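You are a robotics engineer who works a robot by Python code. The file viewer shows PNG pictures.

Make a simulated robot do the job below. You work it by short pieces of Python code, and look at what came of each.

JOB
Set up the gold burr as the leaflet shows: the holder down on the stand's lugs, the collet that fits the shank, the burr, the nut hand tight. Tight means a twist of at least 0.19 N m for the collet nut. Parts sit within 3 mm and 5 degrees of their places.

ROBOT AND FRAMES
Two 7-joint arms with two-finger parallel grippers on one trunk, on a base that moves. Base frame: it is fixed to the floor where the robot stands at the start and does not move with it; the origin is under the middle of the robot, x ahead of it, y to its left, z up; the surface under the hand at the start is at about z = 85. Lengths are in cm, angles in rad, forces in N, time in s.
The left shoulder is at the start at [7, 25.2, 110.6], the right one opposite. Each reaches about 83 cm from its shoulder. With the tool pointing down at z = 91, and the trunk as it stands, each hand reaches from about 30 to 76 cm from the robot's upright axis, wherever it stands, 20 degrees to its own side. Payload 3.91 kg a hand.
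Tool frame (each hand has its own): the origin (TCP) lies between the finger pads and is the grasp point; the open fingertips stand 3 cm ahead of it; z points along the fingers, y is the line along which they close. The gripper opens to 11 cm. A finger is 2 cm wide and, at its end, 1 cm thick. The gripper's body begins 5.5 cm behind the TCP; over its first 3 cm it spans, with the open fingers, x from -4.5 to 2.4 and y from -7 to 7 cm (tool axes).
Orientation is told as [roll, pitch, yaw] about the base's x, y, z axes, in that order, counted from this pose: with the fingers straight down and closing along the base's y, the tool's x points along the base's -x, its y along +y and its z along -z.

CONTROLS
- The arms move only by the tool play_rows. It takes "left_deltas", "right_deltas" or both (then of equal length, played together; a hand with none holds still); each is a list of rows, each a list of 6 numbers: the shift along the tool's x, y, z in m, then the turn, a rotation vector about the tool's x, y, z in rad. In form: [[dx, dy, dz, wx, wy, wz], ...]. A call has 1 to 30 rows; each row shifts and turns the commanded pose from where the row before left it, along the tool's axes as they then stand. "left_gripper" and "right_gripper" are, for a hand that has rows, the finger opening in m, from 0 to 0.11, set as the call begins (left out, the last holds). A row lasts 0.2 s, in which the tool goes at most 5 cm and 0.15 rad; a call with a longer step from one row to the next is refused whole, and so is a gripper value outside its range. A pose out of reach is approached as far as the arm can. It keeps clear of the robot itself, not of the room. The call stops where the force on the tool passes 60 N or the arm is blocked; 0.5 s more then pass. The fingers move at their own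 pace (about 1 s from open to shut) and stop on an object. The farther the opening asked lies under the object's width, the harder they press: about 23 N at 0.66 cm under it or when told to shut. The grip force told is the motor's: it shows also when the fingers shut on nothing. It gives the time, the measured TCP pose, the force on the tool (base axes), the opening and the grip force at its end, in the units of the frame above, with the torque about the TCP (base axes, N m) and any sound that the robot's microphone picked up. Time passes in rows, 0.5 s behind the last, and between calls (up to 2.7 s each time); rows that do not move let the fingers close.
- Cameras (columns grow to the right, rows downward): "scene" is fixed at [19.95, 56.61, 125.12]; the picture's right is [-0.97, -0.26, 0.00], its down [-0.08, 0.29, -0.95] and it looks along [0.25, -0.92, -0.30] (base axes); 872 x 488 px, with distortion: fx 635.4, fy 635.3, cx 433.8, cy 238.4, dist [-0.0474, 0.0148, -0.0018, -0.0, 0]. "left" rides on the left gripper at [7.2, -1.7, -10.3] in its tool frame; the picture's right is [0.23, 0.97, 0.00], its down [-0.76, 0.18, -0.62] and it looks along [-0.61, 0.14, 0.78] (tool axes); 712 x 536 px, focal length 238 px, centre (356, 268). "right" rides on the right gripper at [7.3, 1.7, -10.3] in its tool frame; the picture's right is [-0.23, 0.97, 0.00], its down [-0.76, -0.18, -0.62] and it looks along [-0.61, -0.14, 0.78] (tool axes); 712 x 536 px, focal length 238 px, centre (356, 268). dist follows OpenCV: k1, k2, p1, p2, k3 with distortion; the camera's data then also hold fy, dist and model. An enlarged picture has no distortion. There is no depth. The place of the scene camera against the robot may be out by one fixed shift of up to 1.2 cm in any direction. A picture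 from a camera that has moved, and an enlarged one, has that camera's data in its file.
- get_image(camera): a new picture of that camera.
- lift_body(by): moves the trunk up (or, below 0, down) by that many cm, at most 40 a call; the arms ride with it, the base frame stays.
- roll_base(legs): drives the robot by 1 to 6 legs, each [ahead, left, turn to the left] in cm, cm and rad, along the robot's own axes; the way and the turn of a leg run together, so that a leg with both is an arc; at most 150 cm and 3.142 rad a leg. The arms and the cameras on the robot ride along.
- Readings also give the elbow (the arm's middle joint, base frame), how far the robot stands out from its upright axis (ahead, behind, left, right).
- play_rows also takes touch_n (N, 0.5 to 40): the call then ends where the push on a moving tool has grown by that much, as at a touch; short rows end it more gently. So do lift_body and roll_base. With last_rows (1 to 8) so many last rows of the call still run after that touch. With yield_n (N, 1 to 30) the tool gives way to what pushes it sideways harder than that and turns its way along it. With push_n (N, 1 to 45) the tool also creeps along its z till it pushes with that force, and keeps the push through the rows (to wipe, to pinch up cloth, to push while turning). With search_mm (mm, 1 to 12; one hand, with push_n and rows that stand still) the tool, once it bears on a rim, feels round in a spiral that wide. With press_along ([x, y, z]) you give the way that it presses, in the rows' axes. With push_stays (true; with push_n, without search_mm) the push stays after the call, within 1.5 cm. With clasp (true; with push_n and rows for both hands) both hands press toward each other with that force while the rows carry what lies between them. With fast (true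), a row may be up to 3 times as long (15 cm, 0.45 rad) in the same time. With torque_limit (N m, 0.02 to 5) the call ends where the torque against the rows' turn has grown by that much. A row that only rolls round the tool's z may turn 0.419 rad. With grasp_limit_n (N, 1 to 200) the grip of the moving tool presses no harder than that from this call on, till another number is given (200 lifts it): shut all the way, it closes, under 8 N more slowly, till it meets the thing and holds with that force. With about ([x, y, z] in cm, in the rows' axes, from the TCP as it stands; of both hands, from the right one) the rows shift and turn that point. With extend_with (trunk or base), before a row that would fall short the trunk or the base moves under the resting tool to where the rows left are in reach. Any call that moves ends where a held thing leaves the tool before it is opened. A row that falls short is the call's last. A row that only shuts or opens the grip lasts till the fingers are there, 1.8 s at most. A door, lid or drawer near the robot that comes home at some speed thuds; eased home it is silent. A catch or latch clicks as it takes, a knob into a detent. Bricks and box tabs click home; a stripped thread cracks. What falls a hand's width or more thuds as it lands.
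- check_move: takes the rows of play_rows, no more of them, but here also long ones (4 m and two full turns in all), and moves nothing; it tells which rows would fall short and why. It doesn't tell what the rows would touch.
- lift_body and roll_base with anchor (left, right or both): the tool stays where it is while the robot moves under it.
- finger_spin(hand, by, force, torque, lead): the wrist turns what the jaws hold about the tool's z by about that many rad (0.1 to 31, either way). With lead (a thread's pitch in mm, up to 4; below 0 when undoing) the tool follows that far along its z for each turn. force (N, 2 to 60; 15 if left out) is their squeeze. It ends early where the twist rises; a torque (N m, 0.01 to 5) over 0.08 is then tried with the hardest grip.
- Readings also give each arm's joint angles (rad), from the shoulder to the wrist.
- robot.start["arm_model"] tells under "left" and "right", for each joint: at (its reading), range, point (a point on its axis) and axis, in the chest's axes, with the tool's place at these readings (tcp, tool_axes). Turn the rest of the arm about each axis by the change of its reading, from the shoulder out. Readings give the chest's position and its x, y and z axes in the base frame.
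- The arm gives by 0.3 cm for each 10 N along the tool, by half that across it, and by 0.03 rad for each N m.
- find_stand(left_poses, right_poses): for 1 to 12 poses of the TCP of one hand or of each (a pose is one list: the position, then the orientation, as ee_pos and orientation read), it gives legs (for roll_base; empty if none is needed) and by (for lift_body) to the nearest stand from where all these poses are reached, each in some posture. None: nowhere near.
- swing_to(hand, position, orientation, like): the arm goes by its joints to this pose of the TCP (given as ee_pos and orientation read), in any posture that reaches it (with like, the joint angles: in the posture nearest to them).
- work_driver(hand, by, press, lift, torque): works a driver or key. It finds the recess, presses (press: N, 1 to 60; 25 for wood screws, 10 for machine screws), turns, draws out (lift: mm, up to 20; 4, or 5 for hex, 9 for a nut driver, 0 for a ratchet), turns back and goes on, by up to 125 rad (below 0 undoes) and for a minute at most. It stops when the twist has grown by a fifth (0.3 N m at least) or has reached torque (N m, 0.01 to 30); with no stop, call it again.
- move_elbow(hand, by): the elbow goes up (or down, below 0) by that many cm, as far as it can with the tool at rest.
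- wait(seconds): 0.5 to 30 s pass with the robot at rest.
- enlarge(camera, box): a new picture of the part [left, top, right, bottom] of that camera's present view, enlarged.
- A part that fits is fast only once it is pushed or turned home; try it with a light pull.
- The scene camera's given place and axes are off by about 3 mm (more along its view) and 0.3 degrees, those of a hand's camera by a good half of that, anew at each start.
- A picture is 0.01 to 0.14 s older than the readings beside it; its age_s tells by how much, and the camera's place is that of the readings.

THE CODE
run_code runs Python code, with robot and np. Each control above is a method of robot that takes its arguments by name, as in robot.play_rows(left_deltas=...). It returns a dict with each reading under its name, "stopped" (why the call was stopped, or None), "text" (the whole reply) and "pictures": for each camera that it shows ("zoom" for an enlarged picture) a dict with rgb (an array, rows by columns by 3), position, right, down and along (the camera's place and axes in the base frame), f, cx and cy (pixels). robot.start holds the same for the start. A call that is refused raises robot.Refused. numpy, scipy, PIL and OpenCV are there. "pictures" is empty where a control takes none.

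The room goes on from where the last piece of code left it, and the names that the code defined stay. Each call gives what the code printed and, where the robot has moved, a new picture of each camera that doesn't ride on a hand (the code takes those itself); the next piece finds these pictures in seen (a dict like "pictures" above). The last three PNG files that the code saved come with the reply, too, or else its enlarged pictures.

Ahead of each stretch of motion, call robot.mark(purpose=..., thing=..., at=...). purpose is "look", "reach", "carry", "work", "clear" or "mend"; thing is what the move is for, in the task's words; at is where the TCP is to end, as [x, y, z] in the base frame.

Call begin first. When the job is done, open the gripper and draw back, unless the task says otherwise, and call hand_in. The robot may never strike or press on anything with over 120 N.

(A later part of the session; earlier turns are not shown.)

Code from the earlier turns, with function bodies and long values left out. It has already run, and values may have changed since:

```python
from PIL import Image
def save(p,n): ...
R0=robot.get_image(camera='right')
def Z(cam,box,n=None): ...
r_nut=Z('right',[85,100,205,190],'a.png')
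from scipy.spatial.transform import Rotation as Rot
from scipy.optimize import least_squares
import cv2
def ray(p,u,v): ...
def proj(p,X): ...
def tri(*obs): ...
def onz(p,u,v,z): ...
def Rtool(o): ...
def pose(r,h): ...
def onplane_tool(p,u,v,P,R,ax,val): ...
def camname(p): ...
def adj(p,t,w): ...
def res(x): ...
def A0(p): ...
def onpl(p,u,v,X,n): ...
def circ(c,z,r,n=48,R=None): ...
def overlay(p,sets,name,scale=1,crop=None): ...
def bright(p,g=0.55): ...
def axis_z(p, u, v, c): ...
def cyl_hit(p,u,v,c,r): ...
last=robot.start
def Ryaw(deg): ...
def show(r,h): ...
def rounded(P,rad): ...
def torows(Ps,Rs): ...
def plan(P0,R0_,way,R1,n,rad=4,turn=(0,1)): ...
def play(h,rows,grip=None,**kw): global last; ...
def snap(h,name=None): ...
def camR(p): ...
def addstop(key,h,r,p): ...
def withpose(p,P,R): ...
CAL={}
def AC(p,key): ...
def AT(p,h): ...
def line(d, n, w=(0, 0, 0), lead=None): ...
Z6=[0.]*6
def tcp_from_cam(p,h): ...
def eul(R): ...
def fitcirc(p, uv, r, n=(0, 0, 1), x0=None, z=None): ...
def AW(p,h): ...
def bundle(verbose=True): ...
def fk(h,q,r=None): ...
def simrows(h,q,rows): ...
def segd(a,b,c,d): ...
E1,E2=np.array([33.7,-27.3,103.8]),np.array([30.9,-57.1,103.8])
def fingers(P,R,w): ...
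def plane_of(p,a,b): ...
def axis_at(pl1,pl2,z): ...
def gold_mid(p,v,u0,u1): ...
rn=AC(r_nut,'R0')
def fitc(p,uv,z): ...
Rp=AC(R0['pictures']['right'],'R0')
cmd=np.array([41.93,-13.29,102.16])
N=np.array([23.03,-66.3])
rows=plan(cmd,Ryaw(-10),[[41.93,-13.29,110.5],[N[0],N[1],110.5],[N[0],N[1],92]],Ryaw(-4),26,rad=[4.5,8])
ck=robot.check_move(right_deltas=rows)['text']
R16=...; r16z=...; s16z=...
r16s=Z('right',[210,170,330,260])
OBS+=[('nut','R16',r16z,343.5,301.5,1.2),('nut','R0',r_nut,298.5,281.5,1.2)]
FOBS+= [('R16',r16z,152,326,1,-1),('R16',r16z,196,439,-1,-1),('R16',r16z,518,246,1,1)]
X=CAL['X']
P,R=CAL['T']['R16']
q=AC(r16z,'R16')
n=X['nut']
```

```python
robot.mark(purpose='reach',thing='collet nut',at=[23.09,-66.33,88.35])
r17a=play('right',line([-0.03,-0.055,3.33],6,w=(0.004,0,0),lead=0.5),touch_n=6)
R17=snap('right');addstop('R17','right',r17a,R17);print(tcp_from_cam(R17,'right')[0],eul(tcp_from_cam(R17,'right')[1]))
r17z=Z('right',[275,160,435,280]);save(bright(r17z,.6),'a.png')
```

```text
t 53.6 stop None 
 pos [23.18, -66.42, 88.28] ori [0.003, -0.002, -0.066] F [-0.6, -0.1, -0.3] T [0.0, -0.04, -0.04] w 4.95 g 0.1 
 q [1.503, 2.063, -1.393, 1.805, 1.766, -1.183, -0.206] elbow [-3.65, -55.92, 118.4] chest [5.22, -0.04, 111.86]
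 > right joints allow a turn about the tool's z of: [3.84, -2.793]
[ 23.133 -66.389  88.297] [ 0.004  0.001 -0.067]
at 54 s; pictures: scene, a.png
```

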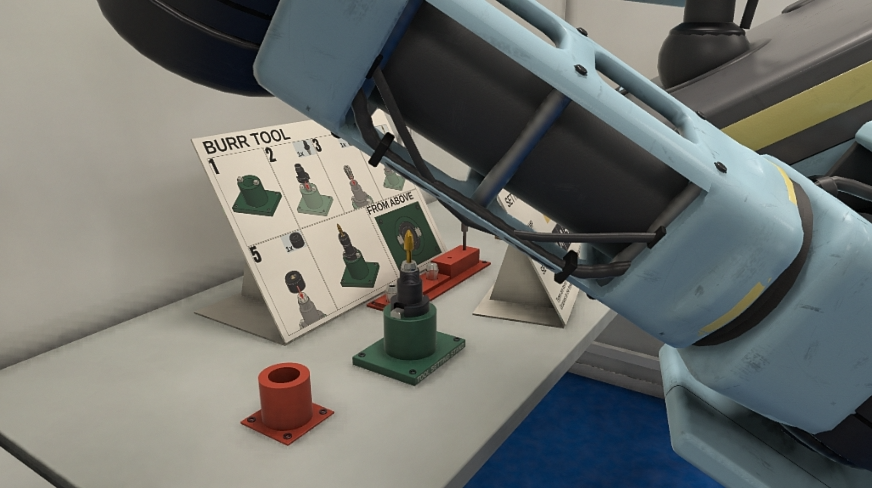

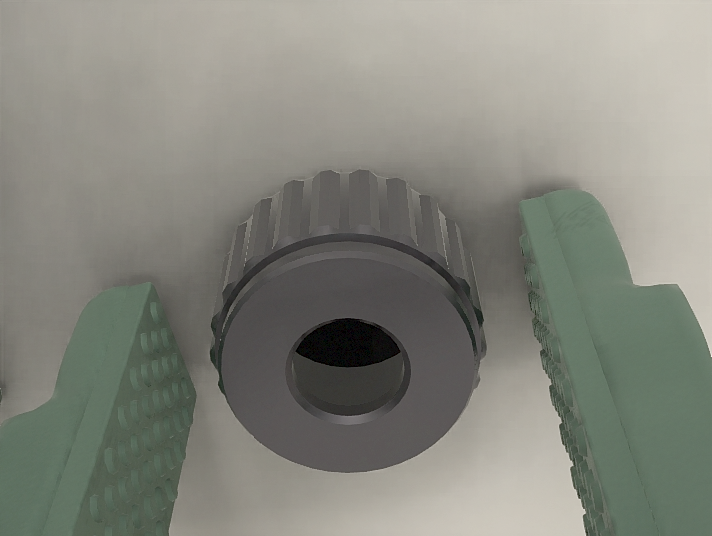

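```python
OBS+=[('nut','R17',r17z,348.5,370,1.2)]
bundle(False)
X=CAL['X'];P,R=CAL['T']['R17'];nt=R.T@(X['nut']-P);print(X['nut'],'nut in tool',nt)
t=AT(r17z,'right');print(fitc(t,[(286,370),(411,370),(348.5,316),(348.5,425)],nt[2]),fitc(t,[(222,374),(349,473),(477,374),(348,260)],nt[2]))
if abs(nt[0])<0.12:
    r18=play('right',[Z6],0.0)
    r18z=Z('right',[275,160,435,280]);save(bright(r18z,.6),'a.png')
    cmd=np.array([23.1,-66.37,88.45])
    rows=plan(cmd,Ryaw(-4),[[cmd[0],cmd[1],111],[41.93,-13.3,111],[41.93,-13.3,106.2]],Ryaw(20),27,rad=[8,4.5],turn=(0.25,0.95))
    print(np.abs(np.array(rows)).max(0));print(robot.check_move(right_deltas=rows)['text'])
```

```text
cost 67.10471559371267 277
[[-0.014  0.563 -0.653  1.629 -0.918 -0.11 ]
 [ 0.09   0.088 -0.082  0.42   0.366 -0.121]
 [-0.145  0.086  0.017 -3.233  0.73  -0.842]] fg [0.01  0.074 0.021]
R13 [ 41.862 -13.323 107.458] [ 0.002  0.001 -0.177] [-0.058  0.017 -0.022]
R16 [ 23.063 -66.29   91.677] [ 0.006 -0.    -0.067] [-0.017  0.02  -0.023]
R17 [ 23.161 -66.399  88.287] [ 0.004 -0.    -0.067] [-0.019  0.021  0.007]
outliers []
[ 23.088 -66.34   87.253] nut in tool [0.077 0.05  1.035]
(array([0.038, 0.041, 0.804]), np.float64(0.012561287347807593)) (array([0.01 , 0.048, 1.606]), np.float64(0.013204688248008134))
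t 54.5 stop None 
 pos [23.17, -66.39, 88.28] ori [-0.001, -0.003, -0.066] F [0.7, 0.6, -0.5] T [0.05, 0.0, 0.01] w 3.5 g 22.8 
 q [1.501, 2.065, -1.393, 1.81, 1.759, -1.18, -0.201] elbow [-3.96, -56.06, 118.46] chest [5.22, -0.04, 111.86]
 > right joints allow a turn about the tool's z of: [3.84, -2.793]
[0.022 0.043 0.036 0.    0.    0.044]
every row is in reach
at 55 s; pictures: scene, a.png
```

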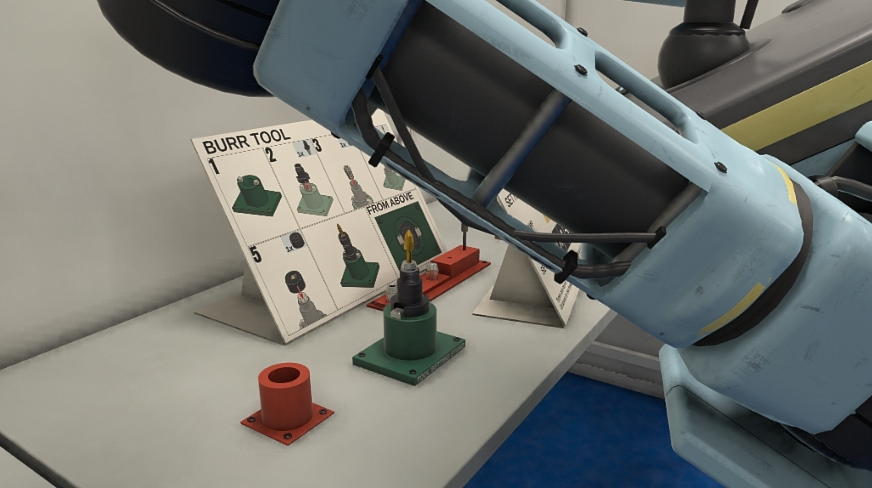

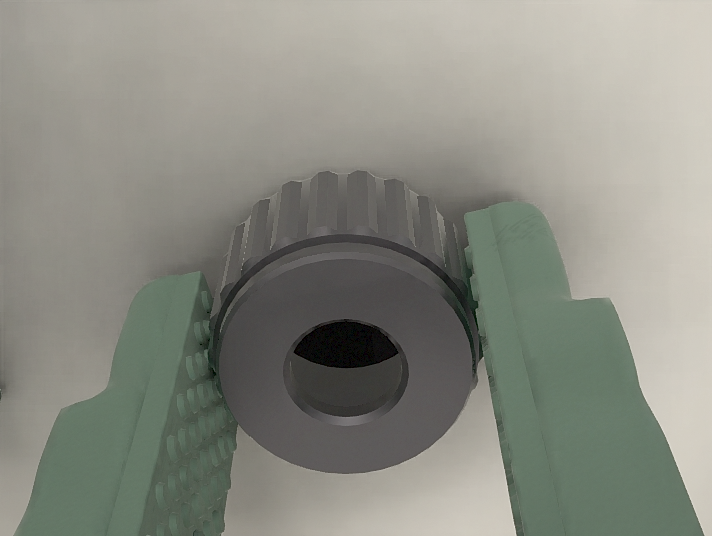

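```python
sim=simrows('right',last['right_joint angles'],rows)
cl=min(min(segd(J[3],J[5],E1,E2),segd(J[1],J[3],E1,E2)) for q,J,P in sim);print(cl,sim[-1][0],sim[-1][1][3])
if cl>10:
    robot.mark(purpose='carry',thing='collet nut',at=[41.92,-13.3,100.2])
    r19=play('right',rows)
    R19=snap('right');addstop('R19','right',r19,R19)
    r19z=Z('right',[240,95,480,275]);save(bright(r19z,.7),'a.png')
    s19z=Z('scene',[350,200,470,268]);save(bright(s19z,.7),'b.png')
    r19y=Z('right',[305,190,405,265]);save(bright(r19y,.6),'c.png')
```

```text
12.746856556683209 [-0.23   2.566  1.046  2.013  2.203 -1.289  0.836] [ 27.848 -41.192 131.53 ]
t 60.2 stop None 
 pos [41.94, -13.26, 106.18] ori [0.001, -0.003, 0.346] F [-0.3, -0.6, -1.6] T [-0.04, 0.01, 0.0] w 3.5 g 22.8 
 q [-0.346, 2.55, 1.192, 2.005, 2.124, -1.395, 0.904] elbow [29.63, -41.46, 128.57] chest [5.27, -0.01, 111.67]
 > right joints allow a turn about the tool's z of: [2.094, -4.014]
at 60 s; pictures: scene, a.png, b.png, c.png
```

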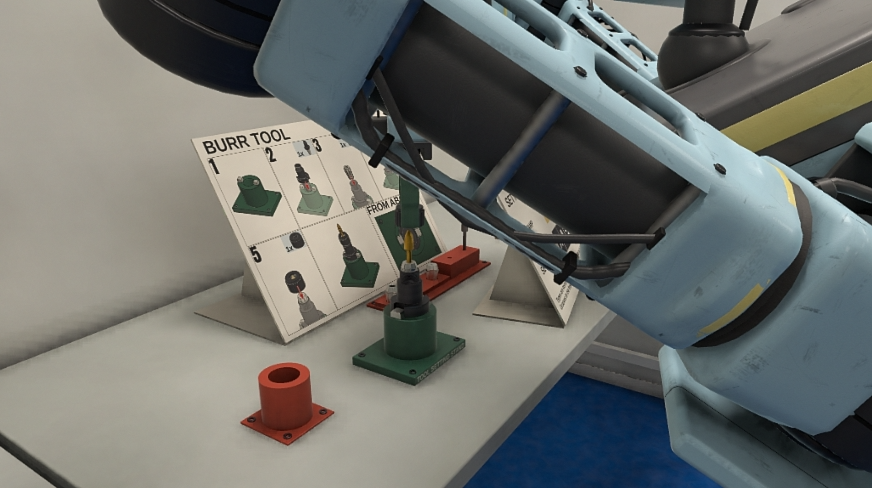

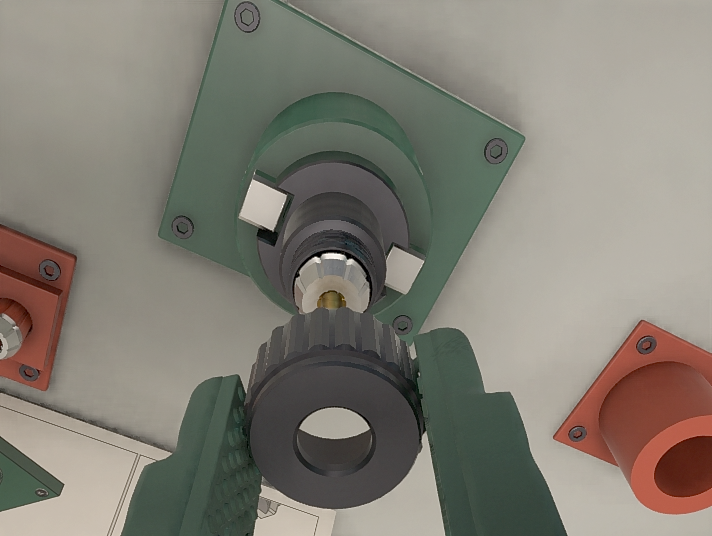

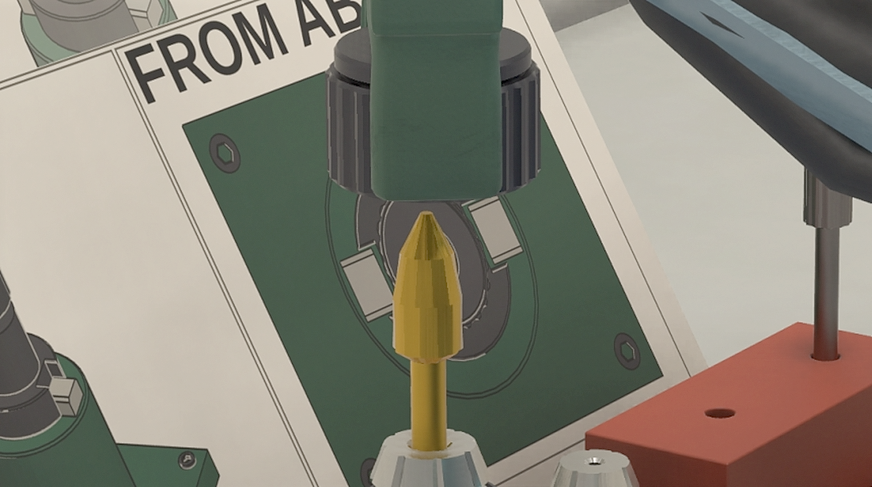

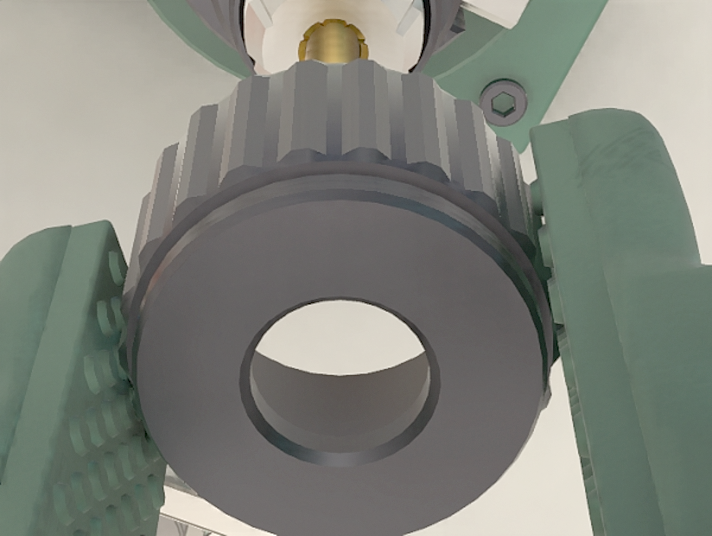

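```python
for k,u,v in[('st_STAND',247.5,17.5),('st_TOOL',496,151),('st_4',182,227.5),('st_back',402.5,325),('lugB',263,205),('lugA',402.5,270.5),('cup_r',646.5,344.5),('cup_b',577.5,434)]: OBS.append((k,'R19',r19z,u,v,1.0))
bundle(False)
X=CAL['X'];P,R=CAL['T']['R19'];ST=(X['st_STAND']+X['st_back']+X['st_TOOL']+X['st_4'])[:2]/4
print(ST,X['bore'])
s=AC(s19z,'S')
for n,u,v in[('nutL',329,80),('nutR',539,75),('nutLb',330,172),('nutRb',541,168),('tip',426,212),('head',427.5,345),('shank',429,440)]:print(n,axis_z(s,u,v,ST))
print('holder',axis_z(AC(s16z,'S'),360,380,ST),axis_z(AC(s16z,'S'),505,378,ST))
t=AT(r19y,'right');print(fitc(t,[(239,382),(440,382),(340,296),(340,466)],1.035),fitc(t,[(137,385),(544,385),(340,199),(340,538)],1.035))
for z in(102,97):print('axis in tool',R.T@(np.r_[ST,z]-P),R.T@(np.r_[X['bore'][:2],z]-P))
print('nut centre predicted in scene',proj(s,P+R@[0.02,0.02,2.3]))
```

```text
cost 73.4859880122583 299
[[ 0.028  0.517 -0.641  1.853 -0.755 -0.274]
 [ 0.092  0.088 -0.078  0.349  0.021 -0.024]
 [-0.151  0.079  0.013 -3.886  1.214 -0.648]] fg [0.01  0.074 0.022]
R16 [ 23.062 -66.29   91.677] [ 0.006 -0.    -0.067] [-0.018  0.02  -0.023]
R17 [ 23.158 -66.397  88.285] [ 0.004 -0.    -0.067] [-0.022  0.023  0.005]
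R19 [ 41.814 -13.248 106.13 ] [ 0.002 -0.     0.346] [-0.126  0.012 -0.05 ]
outliers [('burr_foot', 'L0', array([ 2. , -1.2]))]
[ 41.942 -13.31 ] [ 41.92  -13.304  97.919]
nutL (np.float64(104.438), 1.616)
nutR (np.float64(104.484), -1.905)
nutLb (np.float64(102.831), 1.631)
nutRb (np.float64(102.858), -1.93)
tip (np.float64(102.093), 0.022)
head (np.float64(99.717), 0.028)
shank (np.float64(97.992), 0.025)
holder (np.float64(96.489), 1.238) (np.float64(96.484), -1.271)
(array([0.027, 0.001, 0.797]), np.float64(2.5263793658192313e-05)) (array([0.054, 0.016, 1.597]), np.float64(0.01916886668055362))
axis in tool [-0.098 -0.109  4.13 ] [-0.079 -0.096  4.13 ]
axis in tool [-0.096 -0.118  9.13 ] [-0.077 -0.105  9.13 ]
nut centre predicted in scene [433.403 114.992]
at 60 s; pictures: none, as the robot has not moved
```

```python
robot.mark(purpose='carry',thing='collet nut',at=[41.93,-13.31,100.0])
rows=[[-0.0005,-0.0004,0.002,0,0,0],[-0.0005,-0.0004,0.0035,0,0,0],[-0.0003,-0.0002,0.0045,0,0,0]]+[[0,0,0.0045,0,0,0]]*9+[[0,0,0.003,0,0,0]]+[[0,0,0.0015,0,0,0]]*11
print(np.sum(rows,0))
r20=play('right',rows,touch_n=5)
R20=snap('right');addstop('R20','right',r20,R20);print(tcp_from_cam(R20,'right')[0])
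r20z=Z('right',[240,85,500,280]);save(bright(r20z,.7),'a.png')
s20z=Z('scene',[350,235,470,303]);save(bright(s20z,.6),'b.png')
```

```text
[-0.001 -0.001  0.07   0.     0.     0.   ]
t 65.0 stop stopped in row 21 (right hand): the force on the tool changed by as much as was asked; the commanded pose now lies on the row's line, as far along as the tool got 
 pos [41.95, -13.38, 100.09] ori [0.003, -0.001, 0.343] F [-1.0, 0.8, 1.1] T [0.04, 0.01, -0.03] w 3.5 g 23.1 
 q [-0.476, 2.539, 1.169, 2.07, 1.972, -1.314, 0.974] elbow [31.76, -41.86, 125.74] chest [5.25, -0.0, 111.66]
 > right joints allow a turn about the tool's z of: [1.92, -4.014]
 > stopped in row 21 (right hand): the force on the tool changed by as much as was asked; the commanded pose now lies on the row's line, as far along as the tool got
[ 42.087 -13.438 100.105]
at 65 s; pictures: scene, a.png, b.png
```

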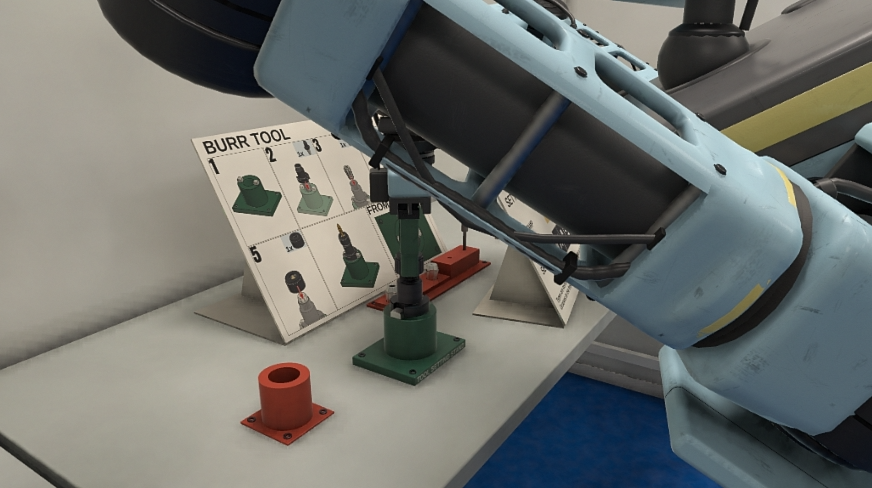

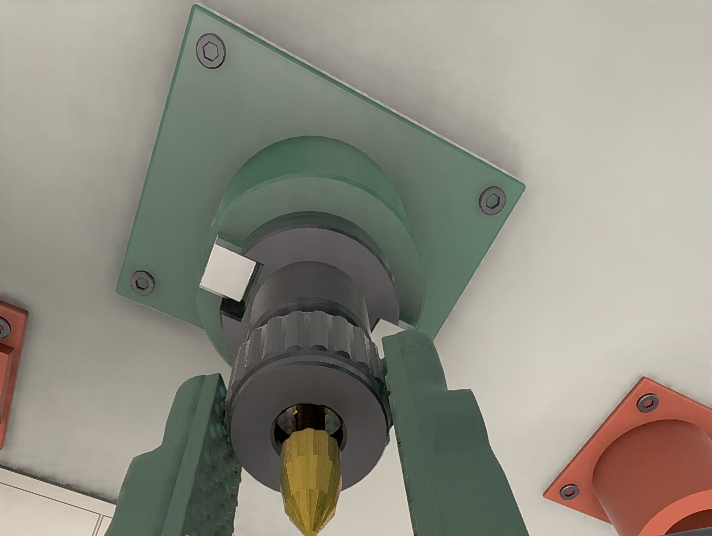

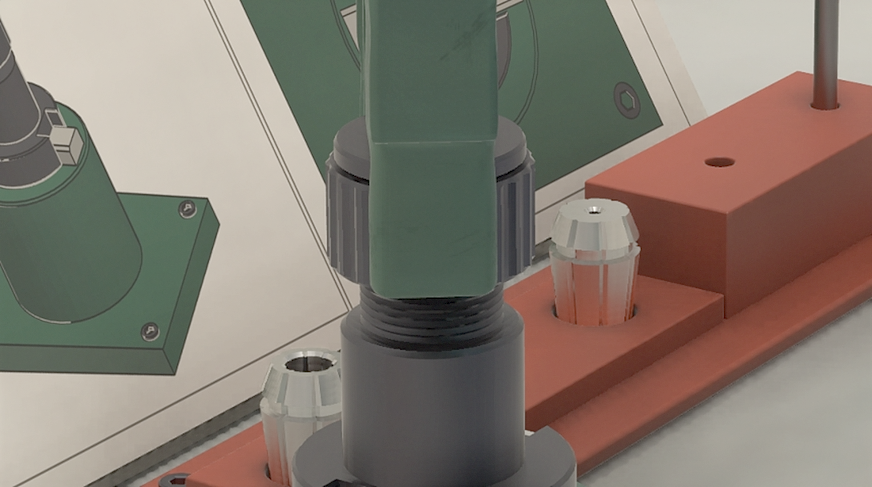

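```python
robot.mark(purpose='work',thing='collet nut',at=[41.95,-13.33,99.2])
last=robot.finger_spin(hand='right',by=6.28,force=15,lead=1.5);r21=last;show(last,'right')
R21=snap('right');print(tcp_from_cam(R21,'right')[0])
r21z=Z('right',[240,85,500,280]);save(bright(r21z,.7),'a.png')
s21z=Z('scene',[350,235,470,303]);save(bright(s21z,.6),'b.png')
```

```text
t 101.0 stop the arm has no room for the strokes 
 pos [41.97, -13.56, 100.02] ori [-0.003, 0.011, -1.727] F [-1.5, 3.9, 0.3] T [0.06, 0.04, 0.05] w 3.53 g 13.8 
 q [-0.403, 2.555, 1.086, 2.075, 2.021, -1.246, 3.009] elbow [31.07, -41.47, 127.21] chest [5.21, -0.04, 111.59]
 > fingers rolled: 5.393
 > strokes: 10
 > stopped: the arm has no room for the strokes
[ 41.955 -13.372  99.972]
at 101 s; pictures: scene, a.png, b.png
```

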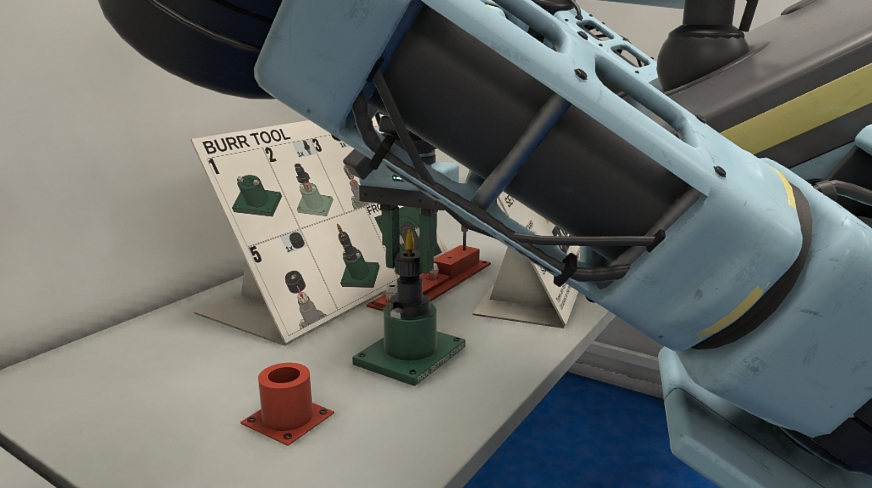

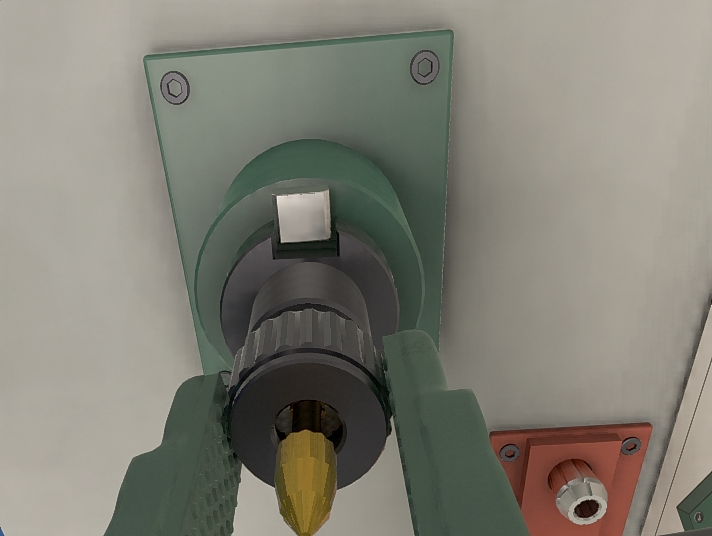

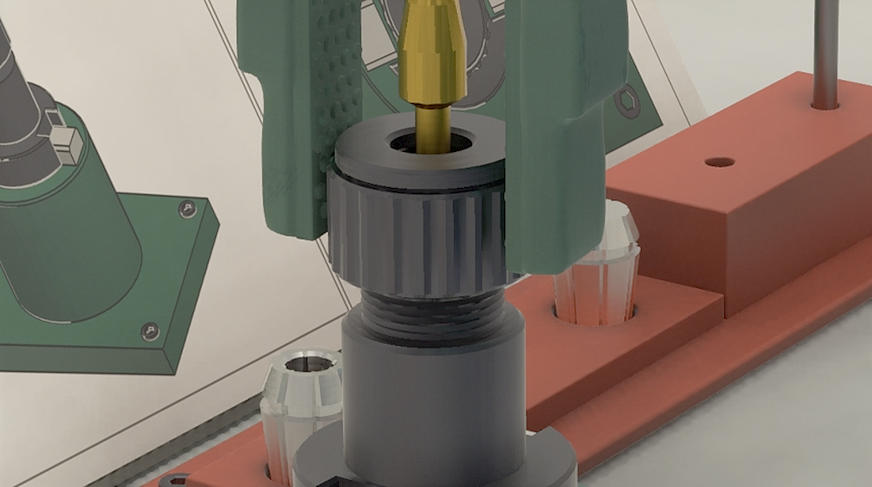

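```python
print(r21['text'])
def shift(p1,p2,box):
    l,t,r,b=box;a=cv2.cvtColor(np.asarray(p1['rgb']).astype(np.uint8),cv2.COLOR_RGB2GRAY).astype(np.float32);c=cv2.cvtColor(np.asarray(p2['rgb']).astype(np.uint8),cv2.COLOR_RGB2GRAY).astype(np.float32)
    m=cv2.matchTemplate(c[t-12:b+12,l-12:r+12],a[t:b,l:r],cv2.TM_CCOEFF_NORMED);_,mx,_,(x,y)=cv2.minMaxLoc(m);return x-12,y-12,round(mx,2)
print('holder L',shift(s20z,s21z,(330,305,375,360)),'holder R',shift(s20z,s21z,(495,300,540,360)),'flange',shift(s20z,s21z,(520,415,590,470)),'nut L bottom',shift(s20z,s21z,(322,245,360,290)),'ref',shift(s20z,s21z,(690,140,750,180)))
sA=Z('scene',[345,248,475,321]);save(bright(sA,.55),'a.png')
im=np.hstack([bright(s20z,.55)['rgb'][90:400,300:560],bright(s21z,.55)['rgb'][90:400,300:560]]);Image.fromarray(cv2.resize(im,None,fx=2.2,fy=2.2,interpolation=cv2.INTER_CUBIC)).save('b.png')
print('nut top',axis_z(AC(s21z,'S'),430,140,ST))
```

```text
time: 101.0
left_ee_pos: [49.98, 9.08, 125.97]
left_orientation: [-0.166, -0.003, -0.317]
left_contact_force: [-0.4, -0.2, 1.4]
left_wrist_torque: [0.0, -0.04, -0.02]
left_width: 5.48
left_gripper_force: 0.1
left_joint angles: [2.641, 0.304, -1.377, 1.138, -1.047, 1.986, -2.403]
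left_elbow: [34.42, 32.37, 128.14]
right_ee_pos: [41.97, -13.56, 100.02]
right_orientation: [-0.003, 0.011, -1.727]
right_contact_force: [-1.5, 3.9, 0.3]
right_wrist_torque: [0.06, 0.04, 0.05]
right_width: 3.53
right_gripper_force: 13.8
right_joint angles: [-0.403, 2.555, 1.086, 2.075, 2.021, -1.246, 3.009]
right_elbow: [31.07, -41.47, 127.21]
trunk travel left (down, up): [-37.1, 14.4]
robot x, y, heading: [-0.25, 0.03, 0.001]
stands out: [56.2, 30.1, 39.8, 48.8]
chest position: [5.21, -0.04, 111.59]
chest axes: [[0.8716, 0.0, -0.4902], [-0.0001, 1.0, -0.0001], [0.4902, 0.0001, 0.8716]]
fingers rolled: 5.393
strokes: 10
stopped: the arm has no room for the strokes
holder L (0, 0, 0.98) holder R (1, -2, 0.99) flange (1, 0, 0.96) nut L bottom (2, 4, 0.96) ref (0, 0, 1.0)
nut top (np.float64(98.887), -0.003)
at 101 s; pictures: a.png, b.png
```

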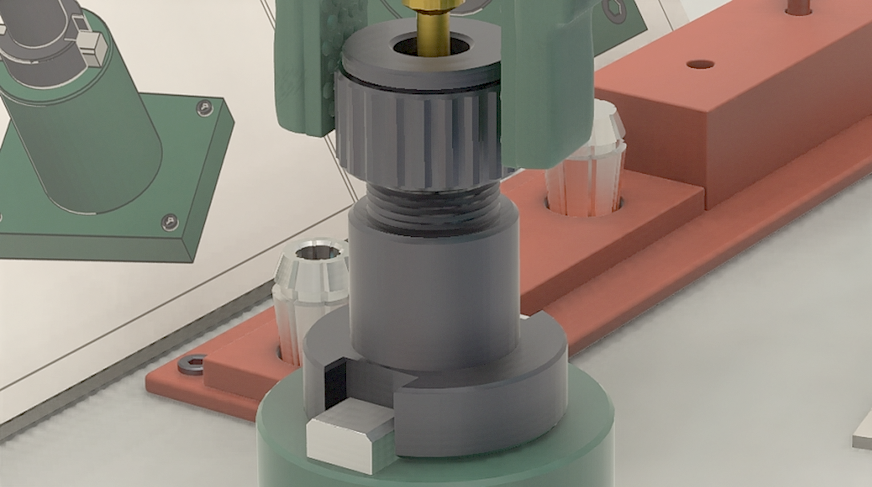

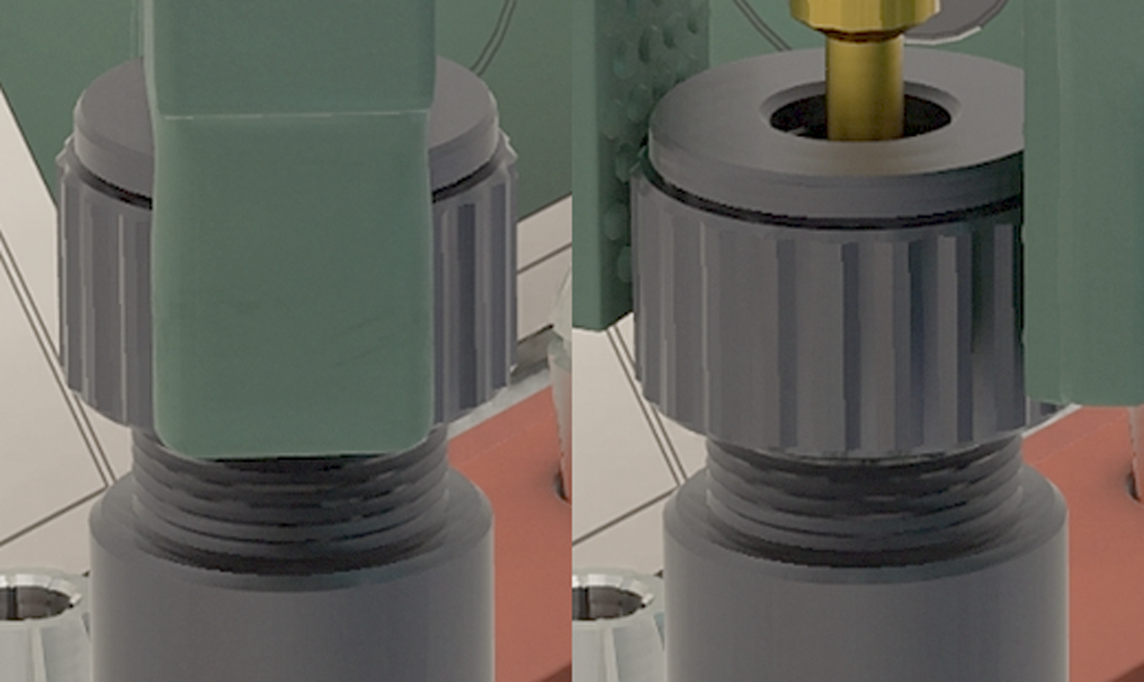

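```python
def roll(a,dz=0,dbase=(0,0),vmax=0.39,R=None,ramp=(0.3,0.7)):
    # roll a about the tool's z, going dz (cm) along it; dbase: sideways shift in the start's tool axes (cm)
    k=max(0,int(np.ceil(abs(a)/vmax-2*sum(ramp))));w=np.r_[ramp,np.ones(k),ramp[::-1]];u=np.r_[0,np.cumsum(w)]/w.sum()
    Ps=np.outer(u,[dbase[0],dbase[1],dz]);Rs=[Rot.from_rotvec([0,0,a*x]).as_matrix() for x in u]
    return [[round(x,7) for x in r] for r in torows(Ps,Rs)]
rows=roll(-5.3);ck=robot.check_move(right_deltas=rows)['text'];print(len(rows),ck)
if ck=='every row is in reach':
    robot.mark(purpose='work',thing='collet nut',at=[41.94,-13.31,99.2])
    play('right',[Z6],0.044)
    s22a=Z('scene',[350,235,470,303]);save(bright(s22a,.6),'c.png')
    r22=play('right',rows)
    R22=snap('right');addstop('R22','right',r22,R22);print(tcp_from_cam(R22,'right')[0])
    r22z=Z('right',[225,75,485,270]);save(bright(r22z,.7),'a.png')
    s22z=Z('scene',[350,235,470,303]);save(bright(s22z,.6),'b.png')
```

```text
16 every row is in reach
t 102.0 stop None 
 pos [41.99, -13.6, 99.95] ori [0.0, 0.01, -1.728] F [0.5, -0.3, 0.1] T [-0.03, -0.01, 0.03] w 4.4 g 0.1 
 q [-0.403, 2.559, 1.086, 2.072, 2.021, -1.25, 3.007] elbow [30.99, -41.43, 127.33] chest [5.23, -0.05, 111.59]
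 > right joints allow a turn about the tool's z of: [0.0, -6.109]
t 105.5 stop None 
 pos [41.88, -13.41, 100.09] ori [-0.006, 0.0, -2.712] F [-0.8, -0.2, 0.5] T [0.0, 0.01, 0.0] w 4.4 g 0.2 
 q [-0.782, 2.48, 1.527, 2.072, 1.824, -1.576, -2.166] elbow [34.08, -43.23, 118.35] chest [5.23, -0.05, 111.57]
 > right joints allow a turn about the tool's z of: [5.236, -0.873]
[ 41.993 -13.31  100.022]
at 106 s; pictures: scene, c.png, a.png, b.png
```

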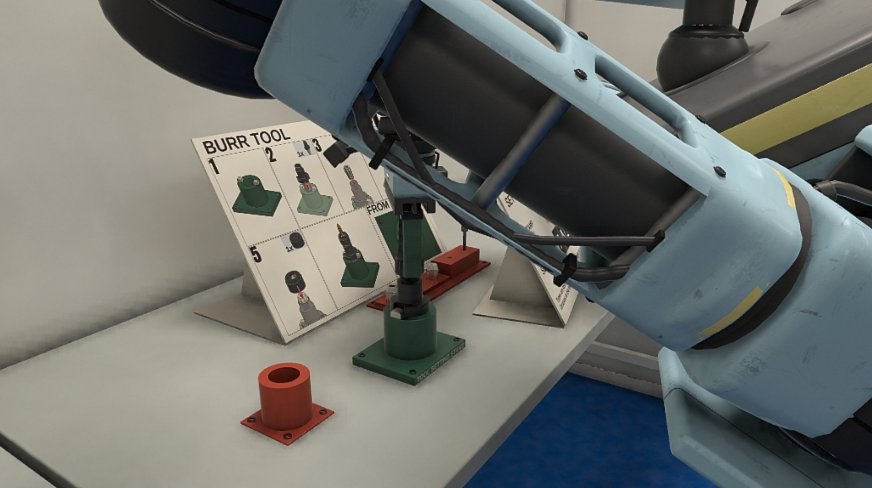

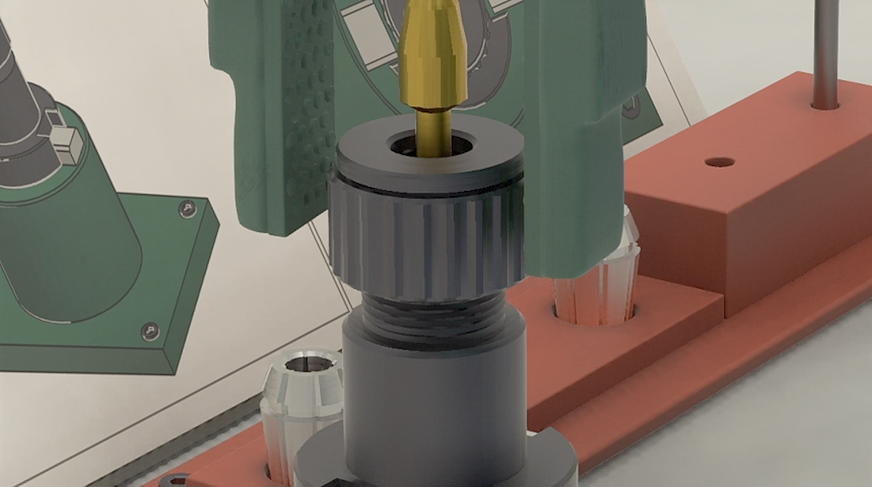

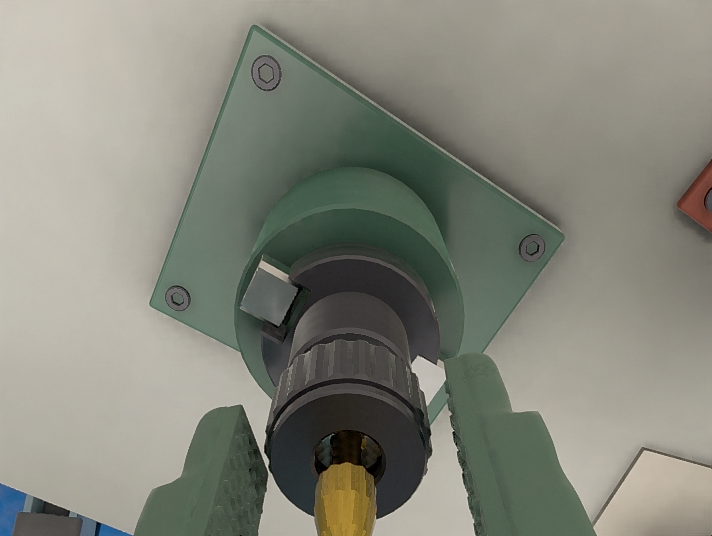

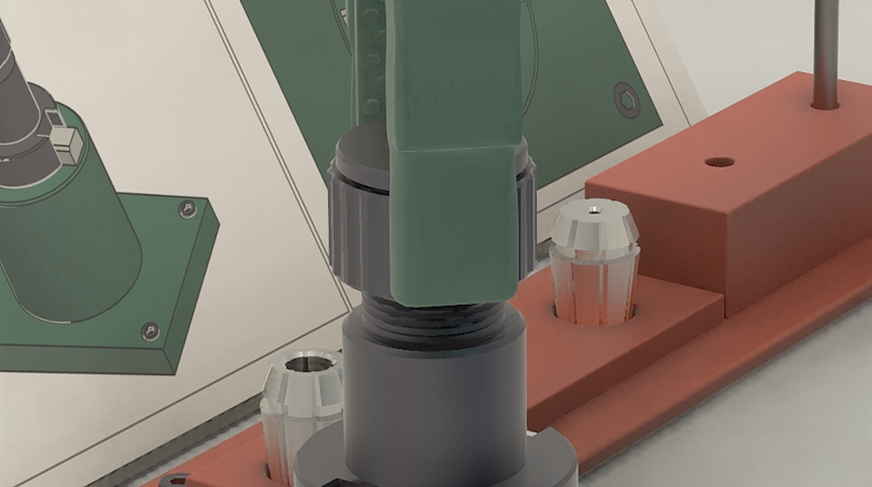

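```python
for k,u,v in[('st_back',266,73),('st_4',532,248),('st_TOOL',177.5,298.5)]: OBS.append((k,'R22',r22z,u,v,1.0))
for k,u,v in[('st_STAND',210.5,51),('st_TOOL',492.5,200.5),('st_4',142.5,283),('lugB',228,273),('cup_r',648.5,403),('cup_b',570,492)]: OBS.append((k,'R20',r20z,u,v,1.0))
bundle(False)
X=CAL['X'];P,R=CAL['T']['R22'];ST=(X['st_STAND']+X['st_back']+X['st_TOOL']+X['st_4'])[:2]/4
print(ST,'axis in tool',R.T@(np.r_[ST,98]-P))
zt=axis_z(AC(s22a,'S'),430.5,143.5,ST);print('nut top',zt)
print(fitc(AT(r22z,'right'),[(314,458),(385,458),(349,429),(325,478),(377,476)],P[2]-zt[0]))
```

```text
cost 80.54329470092891 329
[[ 0.029  0.45  -0.602  2.283 -0.614 -0.257]
 [ 0.101  0.084 -0.084  0.179  0.149 -0.037]
 [-0.146  0.074  0.005 -4.498  1.632 -0.771]] fg [0.011 0.079 0.035]
R19 [ 41.817 -13.251 106.14 ] [ 0.002 -0.001  0.345] [-0.123  0.009 -0.04 ]
R20 [ 41.996 -13.347 100.057] [0.003 0.    0.344] [ 0.046  0.033 -0.033]
R22 [ 41.963 -13.398 100.053] [-0.003  0.002 -2.711] [ 0.083  0.012 -0.037]
outliers [('lugB', 'R0', array([2. , 1.5])), ('burr_foot', 'L0', array([ 2. , -1.2]))]
[ 41.921 -13.308] axis in tool [-0.005 -0.094  2.054]
nut top (np.float64(98.85), -0.008)
(array([0.032, 0.001, 0.724]), np.float64(0.018105540431964884))
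at 106 s; pictures: none, as the robot has not moved
```

```python
STROKE=4.7;LEAD=0.15/(2*np.pi)
play('right',[Z6],0.0,grasp_limit_n=14)
r23=play('right',roll(STROKE,STROKE*LEAD+0.02,dbase=(0,-0.04)),torque_limit=0.15)
R23=snap('right');print(tcp_from_cam(R23,'right')[0])
r23z=Z('right',[225,75,485,270]);save(bright(r23z,.7),'a.png')
s23z=Z('scene',[350,235,470,303]);save(bright(s23z,.6),'b.png')
print('holder',shift(s22a,s23z,(495,315,540,360)),'burr',shift(s22a,s23z,(400,70,470,115)))
```

```text
t 106.3 stop None 
 pos [41.88, -13.37, 100.07] ori [-0.004, 0.0, -2.712] F [-1.0, 1.6, 1.2] T [-0.08, -0.02, 0.01] w 3.51 g 13.0 
 q [-0.782, 2.482, 1.527, 2.072, 1.824, -1.576, -2.164] elbow [34.0, -43.07, 117.97] chest [5.23, -0.04, 111.57]
 > right joints allow a turn about the tool's z of: [5.236, -0.873]
t 109.7 stop None 
 pos [41.89, -13.34, 99.98] ori [0.0, 0.002, -1.13] F [-0.9, 1.2, 0.7] T [0.03, -0.03, 0.02] w 3.51 g 13.0 
 q [-0.492, 2.532, 1.185, 2.073, 1.965, -1.326, 2.454] elbow [31.82, -42.11, 125.17] chest [5.21, -0.03, 111.63]
 > right joints allow a turn about the tool's z of: [0.524, -5.585]
[ 42.052 -13.297  99.925]
holder (1, -1, 0.99) burr (6, 0, 0.68)
at 110 s; pictures: scene, a.png, b.png
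```

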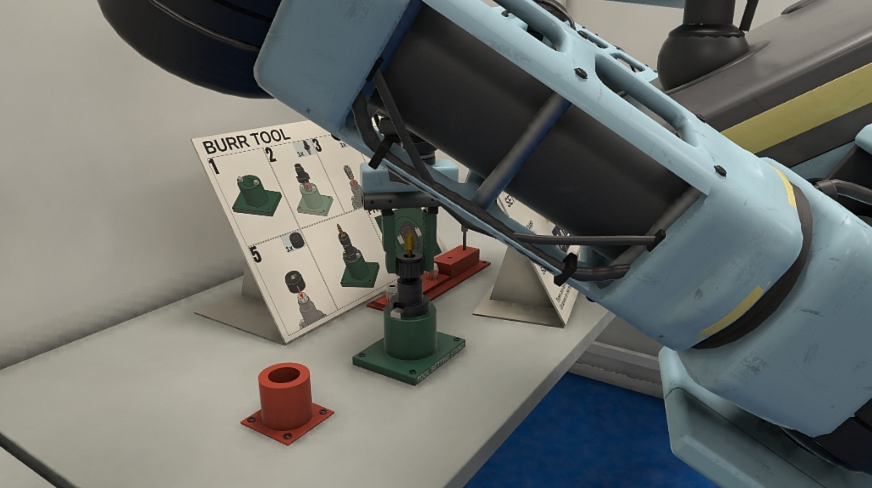

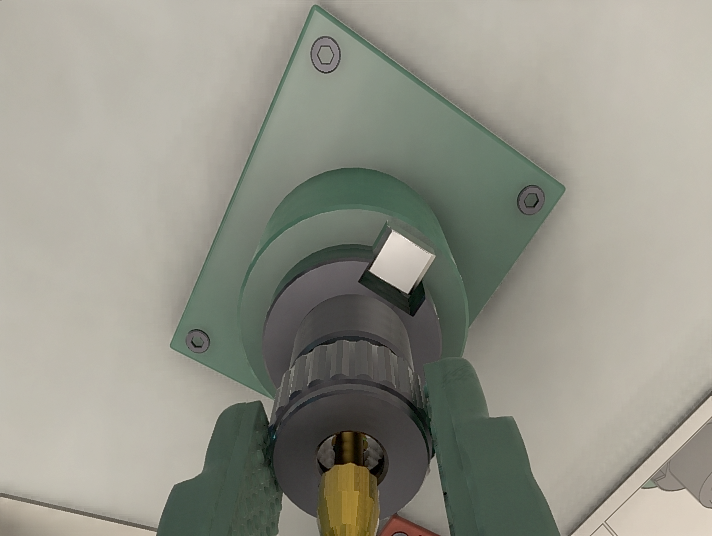

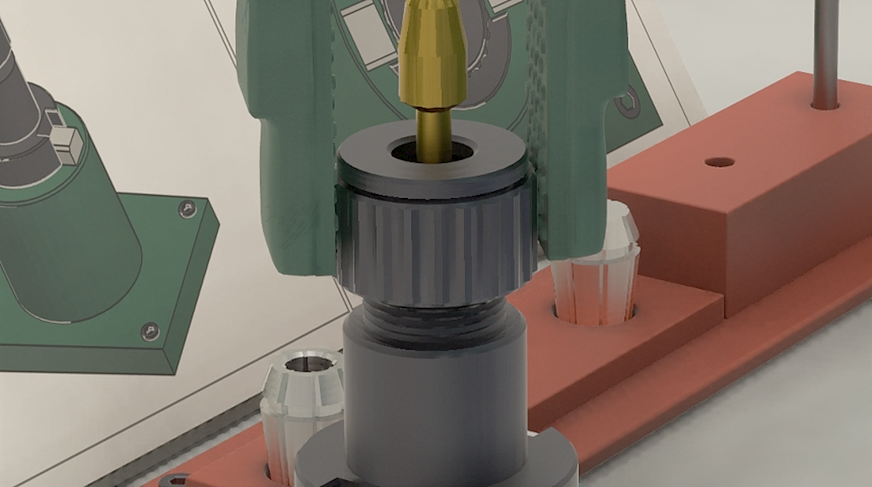

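```python
SZ=[]
def stroke(extra=0.0,vmax=0.39):
    play('right',[Z6],0.044)
    r=play('right',roll(-STROKE,extra))
    if r['stopped'] or r['right_elbow'][2]<115: return False
    play('right',[Z6],0.0)
    r=play('right',roll(STROKE,STROKE*LEAD,vmax=vmax),torque_limit=0.15)
    SZ.append(Z('scene',[350,235,470,303]))
    return r['stopped'] is None and abs(r['right_wrist_torque'][2])<0.1 and np.linalg.norm(r['right_contact_force'])<10
for i in range(3):
    if not stroke(0.12 if i==0 else 0): break
Image.fromarray(np.hstack([bright(p,.6)['rgb'][0:480,280:590] for p in [s23z]+SZ])).save('a.png')
```

```text
t 110.2 stop None 
 pos [41.96, -13.46, 99.88] ori [0.0, 0.002, -1.13] F [-0.4, -0.5, 0.5] T [-0.03, -0.01, -0.01] w 4.43 g 0.0 
 q [-0.49, 2.531, 1.183, 2.073, 1.965, -1.325, 2.452] elbow [31.85, -42.02, 125.45] chest [5.22, -0.06, 111.63]
 > right joints allow a turn about the tool's z of: [0.524, -5.585]
t 113.6 stop None 
 pos [41.88, -13.6, 99.79] ori [-0.001, 0.003, -2.71] F [1.6, 0.1, 0.3] T [0.0, -0.05, -0.01] w 4.43 g 0.1 
 q [-0.792, 2.478, 1.531, 2.077, 1.812, -1.576, -2.164] elbow [34.2, -43.27, 118.13] chest [5.23, -0.05, 111.57]
 > right joints allow a turn about the tool's z of: [5.236, -0.873]
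t 114.3 stop None 
 pos [41.86, -13.55, 99.78] ori [0.001, 0.002, -2.713] F [0.1, 1.0, -0.7] T [-0.06, -0.03, 0.02] w 3.52 g 13.4 
 q [-0.792, 2.48, 1.531, 2.079, 1.812, -1.576, -2.157] elbow [34.2, -43.27, 118.13] chest [5.23, -0.04, 111.57]
 > right joints allow a turn about the tool's z of: [5.236, -0.873]
t 117.7 stop None 
 pos [41.88, -13.3, 99.57] ori [0.0, 0.0, -1.128] F [-0.6, -0.5, 0.6] T [0.06, -0.02, 0.03] w 3.51 g 13.2 
 q [-0.471, 2.545, 1.15, 2.077, 1.972, -1.299, 2.447] elbow [31.93, -41.69, 125.99] chest [5.27, 0.02, 111.56]
 > right joints allow a turn about the tool's z of: [0.524, -5.585]
t 118.2 stop None 
 pos [41.88, -13.3, 99.57] ori [0.0, 0.0, -1.128] F [0.3, 0.7, 0.6] T [-0.06, -0.01, -0.01] w 4.4 g 0.1 
 q [-0.469, 2.545, 1.15, 2.077, 1.972, -1.299, 2.447] elbow [31.93, -41.69, 125.99] chest [5.26, 0.03, 111.56]
 > right joints allow a turn about the tool's z of: [0.524, -5.585]
t 121.6 stop None 
 pos [41.91, -13.31, 99.57] ori [-0.003, -0.001, -2.706] F [0.3, -0.6, 0.8] T [-0.01, 0.03, 0.01] w 4.4 g 0.0 
 q [-0.826, 2.478, 1.557, 2.075, 1.798, -1.592, -2.161] elbow [34.46, -43.06, 117.26] chest [5.09, -0.02, 111.72]
 > right joints allow a turn about the tool's z of: [5.236, -0.873]
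t 122.3 stop None 
 pos [41.9, -13.29, 99.56] ori [-0.004, -0.003, -2.712] F [0.9, 0.5, -0.3] T [0.02, 0.0, -0.01] w 3.54 g 12.6 
 q [-0.826, 2.48, 1.555, 2.075, 1.799, -1.592, -2.155] elbow [34.46, -43.06, 117.26] chest [5.1, -0.02, 111.72]
 > right joints allow a turn about the tool's z of: [5.236, -0.873]
t 125.6 stop None 
 pos [41.97, -13.36, 99.61] ori [-0.002, 0.001, -1.126] F [-1.8, -0.5, -0.6] T [0.01, -0.02, -0.01] w 3.54 g 13.4 
 q [-0.469, 2.548, 1.143, 2.075, 1.974, -1.292, 2.445] elbow [31.76, -41.52, 126.1] chest [5.07, -0.02, 111.7]
 > right joints allow a turn about the tool's z of: [0.524, -5.585]
t 126.3 stop None 
 pos [42.0, -13.36, 99.62] ori [-0.001, -0.001, -1.132] F [0.0, -0.8, -0.6] T [0.02, -0.01, 0.02] w 4.42 g 0.0 
 q [-0.468, 2.548, 1.141, 2.075, 1.974, -1.292, 2.449] elbow [31.76, -41.52, 126.1] chest [5.1, -0.02, 111.7]
 > right joints allow a turn about the tool's z of: [0.524, -5.585]
t 129.7 stop None 
 pos [42.01, -13.41, 99.59] ori [-0.004, 0.003, -2.712] F [-0.2, 0.5, 0.4] T [0.0, -0.02, -0.02] w 4.42 g 0.1 
 q [-0.826, 2.477, 1.557, 2.077, 1.796, -1.592, -2.155] elbow [34.44, -43.45, 116.81] chest [5.32, -0.05, 111.52]
 > right joints allow a turn about the tool's z of: [5.236, -0.873]
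t 130.4 stop None 
 pos [42.01, -13.38, 99.6] ori [-0.004, 0.003, -2.712] F [-0.6, -0.4, -1.1] T [-0.06, -0.02, -0.02] w 3.54 g 13.1 
 q [-0.826, 2.478, 1.557, 2.077, 1.798, -1.59, -2.157] elbow [34.32, -43.32, 116.83] chest [5.33, -0.05, 111.52]
 > right joints allow a turn about the tool's z of: [5.236, -0.873]
t 133.8 stop None 
 pos [41.82, -13.35, 99.39] ori [-0.001, 0.004, -1.134] F [-1.8, 0.6, 0.7] T [-0.04, 0.08, 0.04] w 3.54 g 12.5 
 q [-0.485, 2.539, 1.159, 2.075, 1.963, -1.302, 2.456] elbow [31.74, -42.04, 125.36] chest [5.3, -0.03, 111.55]
 > right joints allow a turn about the tool's z of: [0.524, -5.585]
at 134 s; pictures: scene, a.png
```

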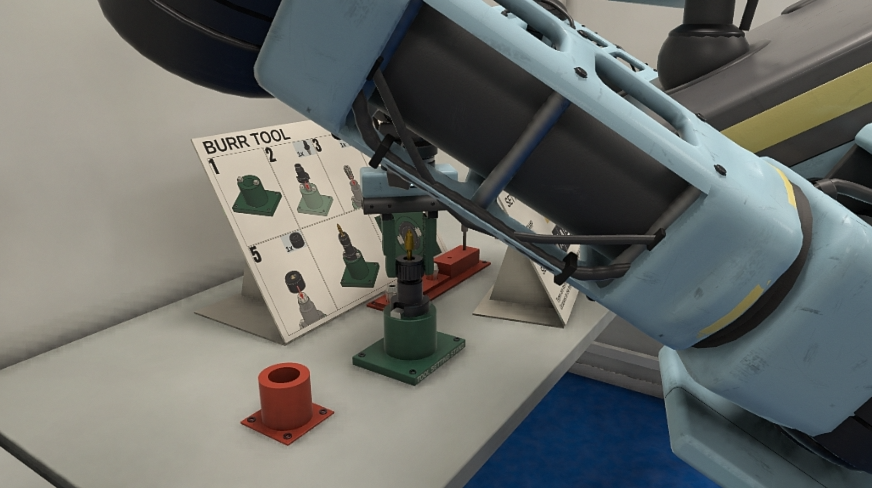

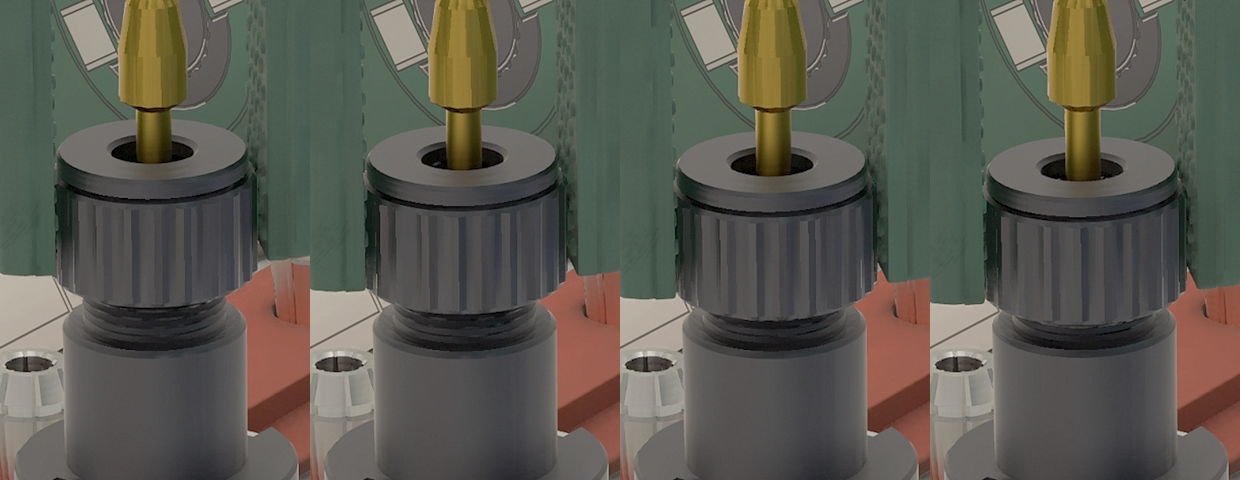

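```python
n0=len(SZ)
for i in range(3):
    if not stroke(0,vmax=0.33): break
Image.fromarray(np.hstack([bright(p,.6)['rgb'][0:480,280:590] for p in SZ[n0-1:]])).save('a.png')
```

```text
t 134.8 stop None 
 pos [41.82, -13.36, 99.4] ori [-0.001, 0.004, -1.124] F [-0.8, 0.3, 0.2] T [0.0, 0.04, 0.0] w 4.42 g 0.0 
 q [-0.485, 2.539, 1.161, 2.077, 1.963, -1.302, 2.449] elbow [32.06, -41.81, 125.5] chest [5.33, -0.05, 111.55]
 > right joints allow a turn about the tool's z of: [0.524, -5.585]
t 138.3 stop None 
 pos [41.87, -13.37, 99.41] ori [-0.003, 0.006, -2.71] F [0.2, 0.6, 0.9] T [-0.01, 0.0, -0.03] w 4.42 g 0.1 
 q [-0.836, 2.477, 1.571, 2.08, 1.787, -1.597, -2.154] elbow [34.23, -43.61, 116.51] chest [5.35, -0.05, 111.48]
 > right joints allow a turn about the tool's z of: [5.236, -0.873]
t 139.0 stop None 
 pos [41.85, -13.34, 99.41] ori [-0.001, 0.006, -2.71] F [-0.4, 0.9, -0.4] T [-0.08, 0.01, 0.01] w 3.54 g 13.6 
 q [-0.836, 2.477, 1.569, 2.08, 1.787, -1.597, -2.154] elbow [34.42, -43.38, 116.86] chest [5.34, -0.05, 111.48]
 > right joints allow a turn about the tool's z of: [5.236, -0.873]
t 140.4 stop stopped in row 5 (right hand): the torque grew by the amount asked; the commanded pose is now the measured one 
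 pos [41.87, -13.36, 99.37] ori [0.002, -0.002, 2.787] F [-0.2, 0.9, -0.3] T [-0.04, 0.07, -0.16] w 3.54 g 13.8 
 q [-0.796, 2.48, 1.522, 2.077, 1.806, -1.569, -1.377] elbow [34.12, -43.55, 117.56] chest [5.36, -0.06, 111.48]
 > right joints allow a turn about the tool's z of: [4.363, -1.571]
 > stopped in row 5 (right hand): the torque grew by the amount asked; the commanded pose is now the measured one
at 140 s; pictures: scene, a.png
```

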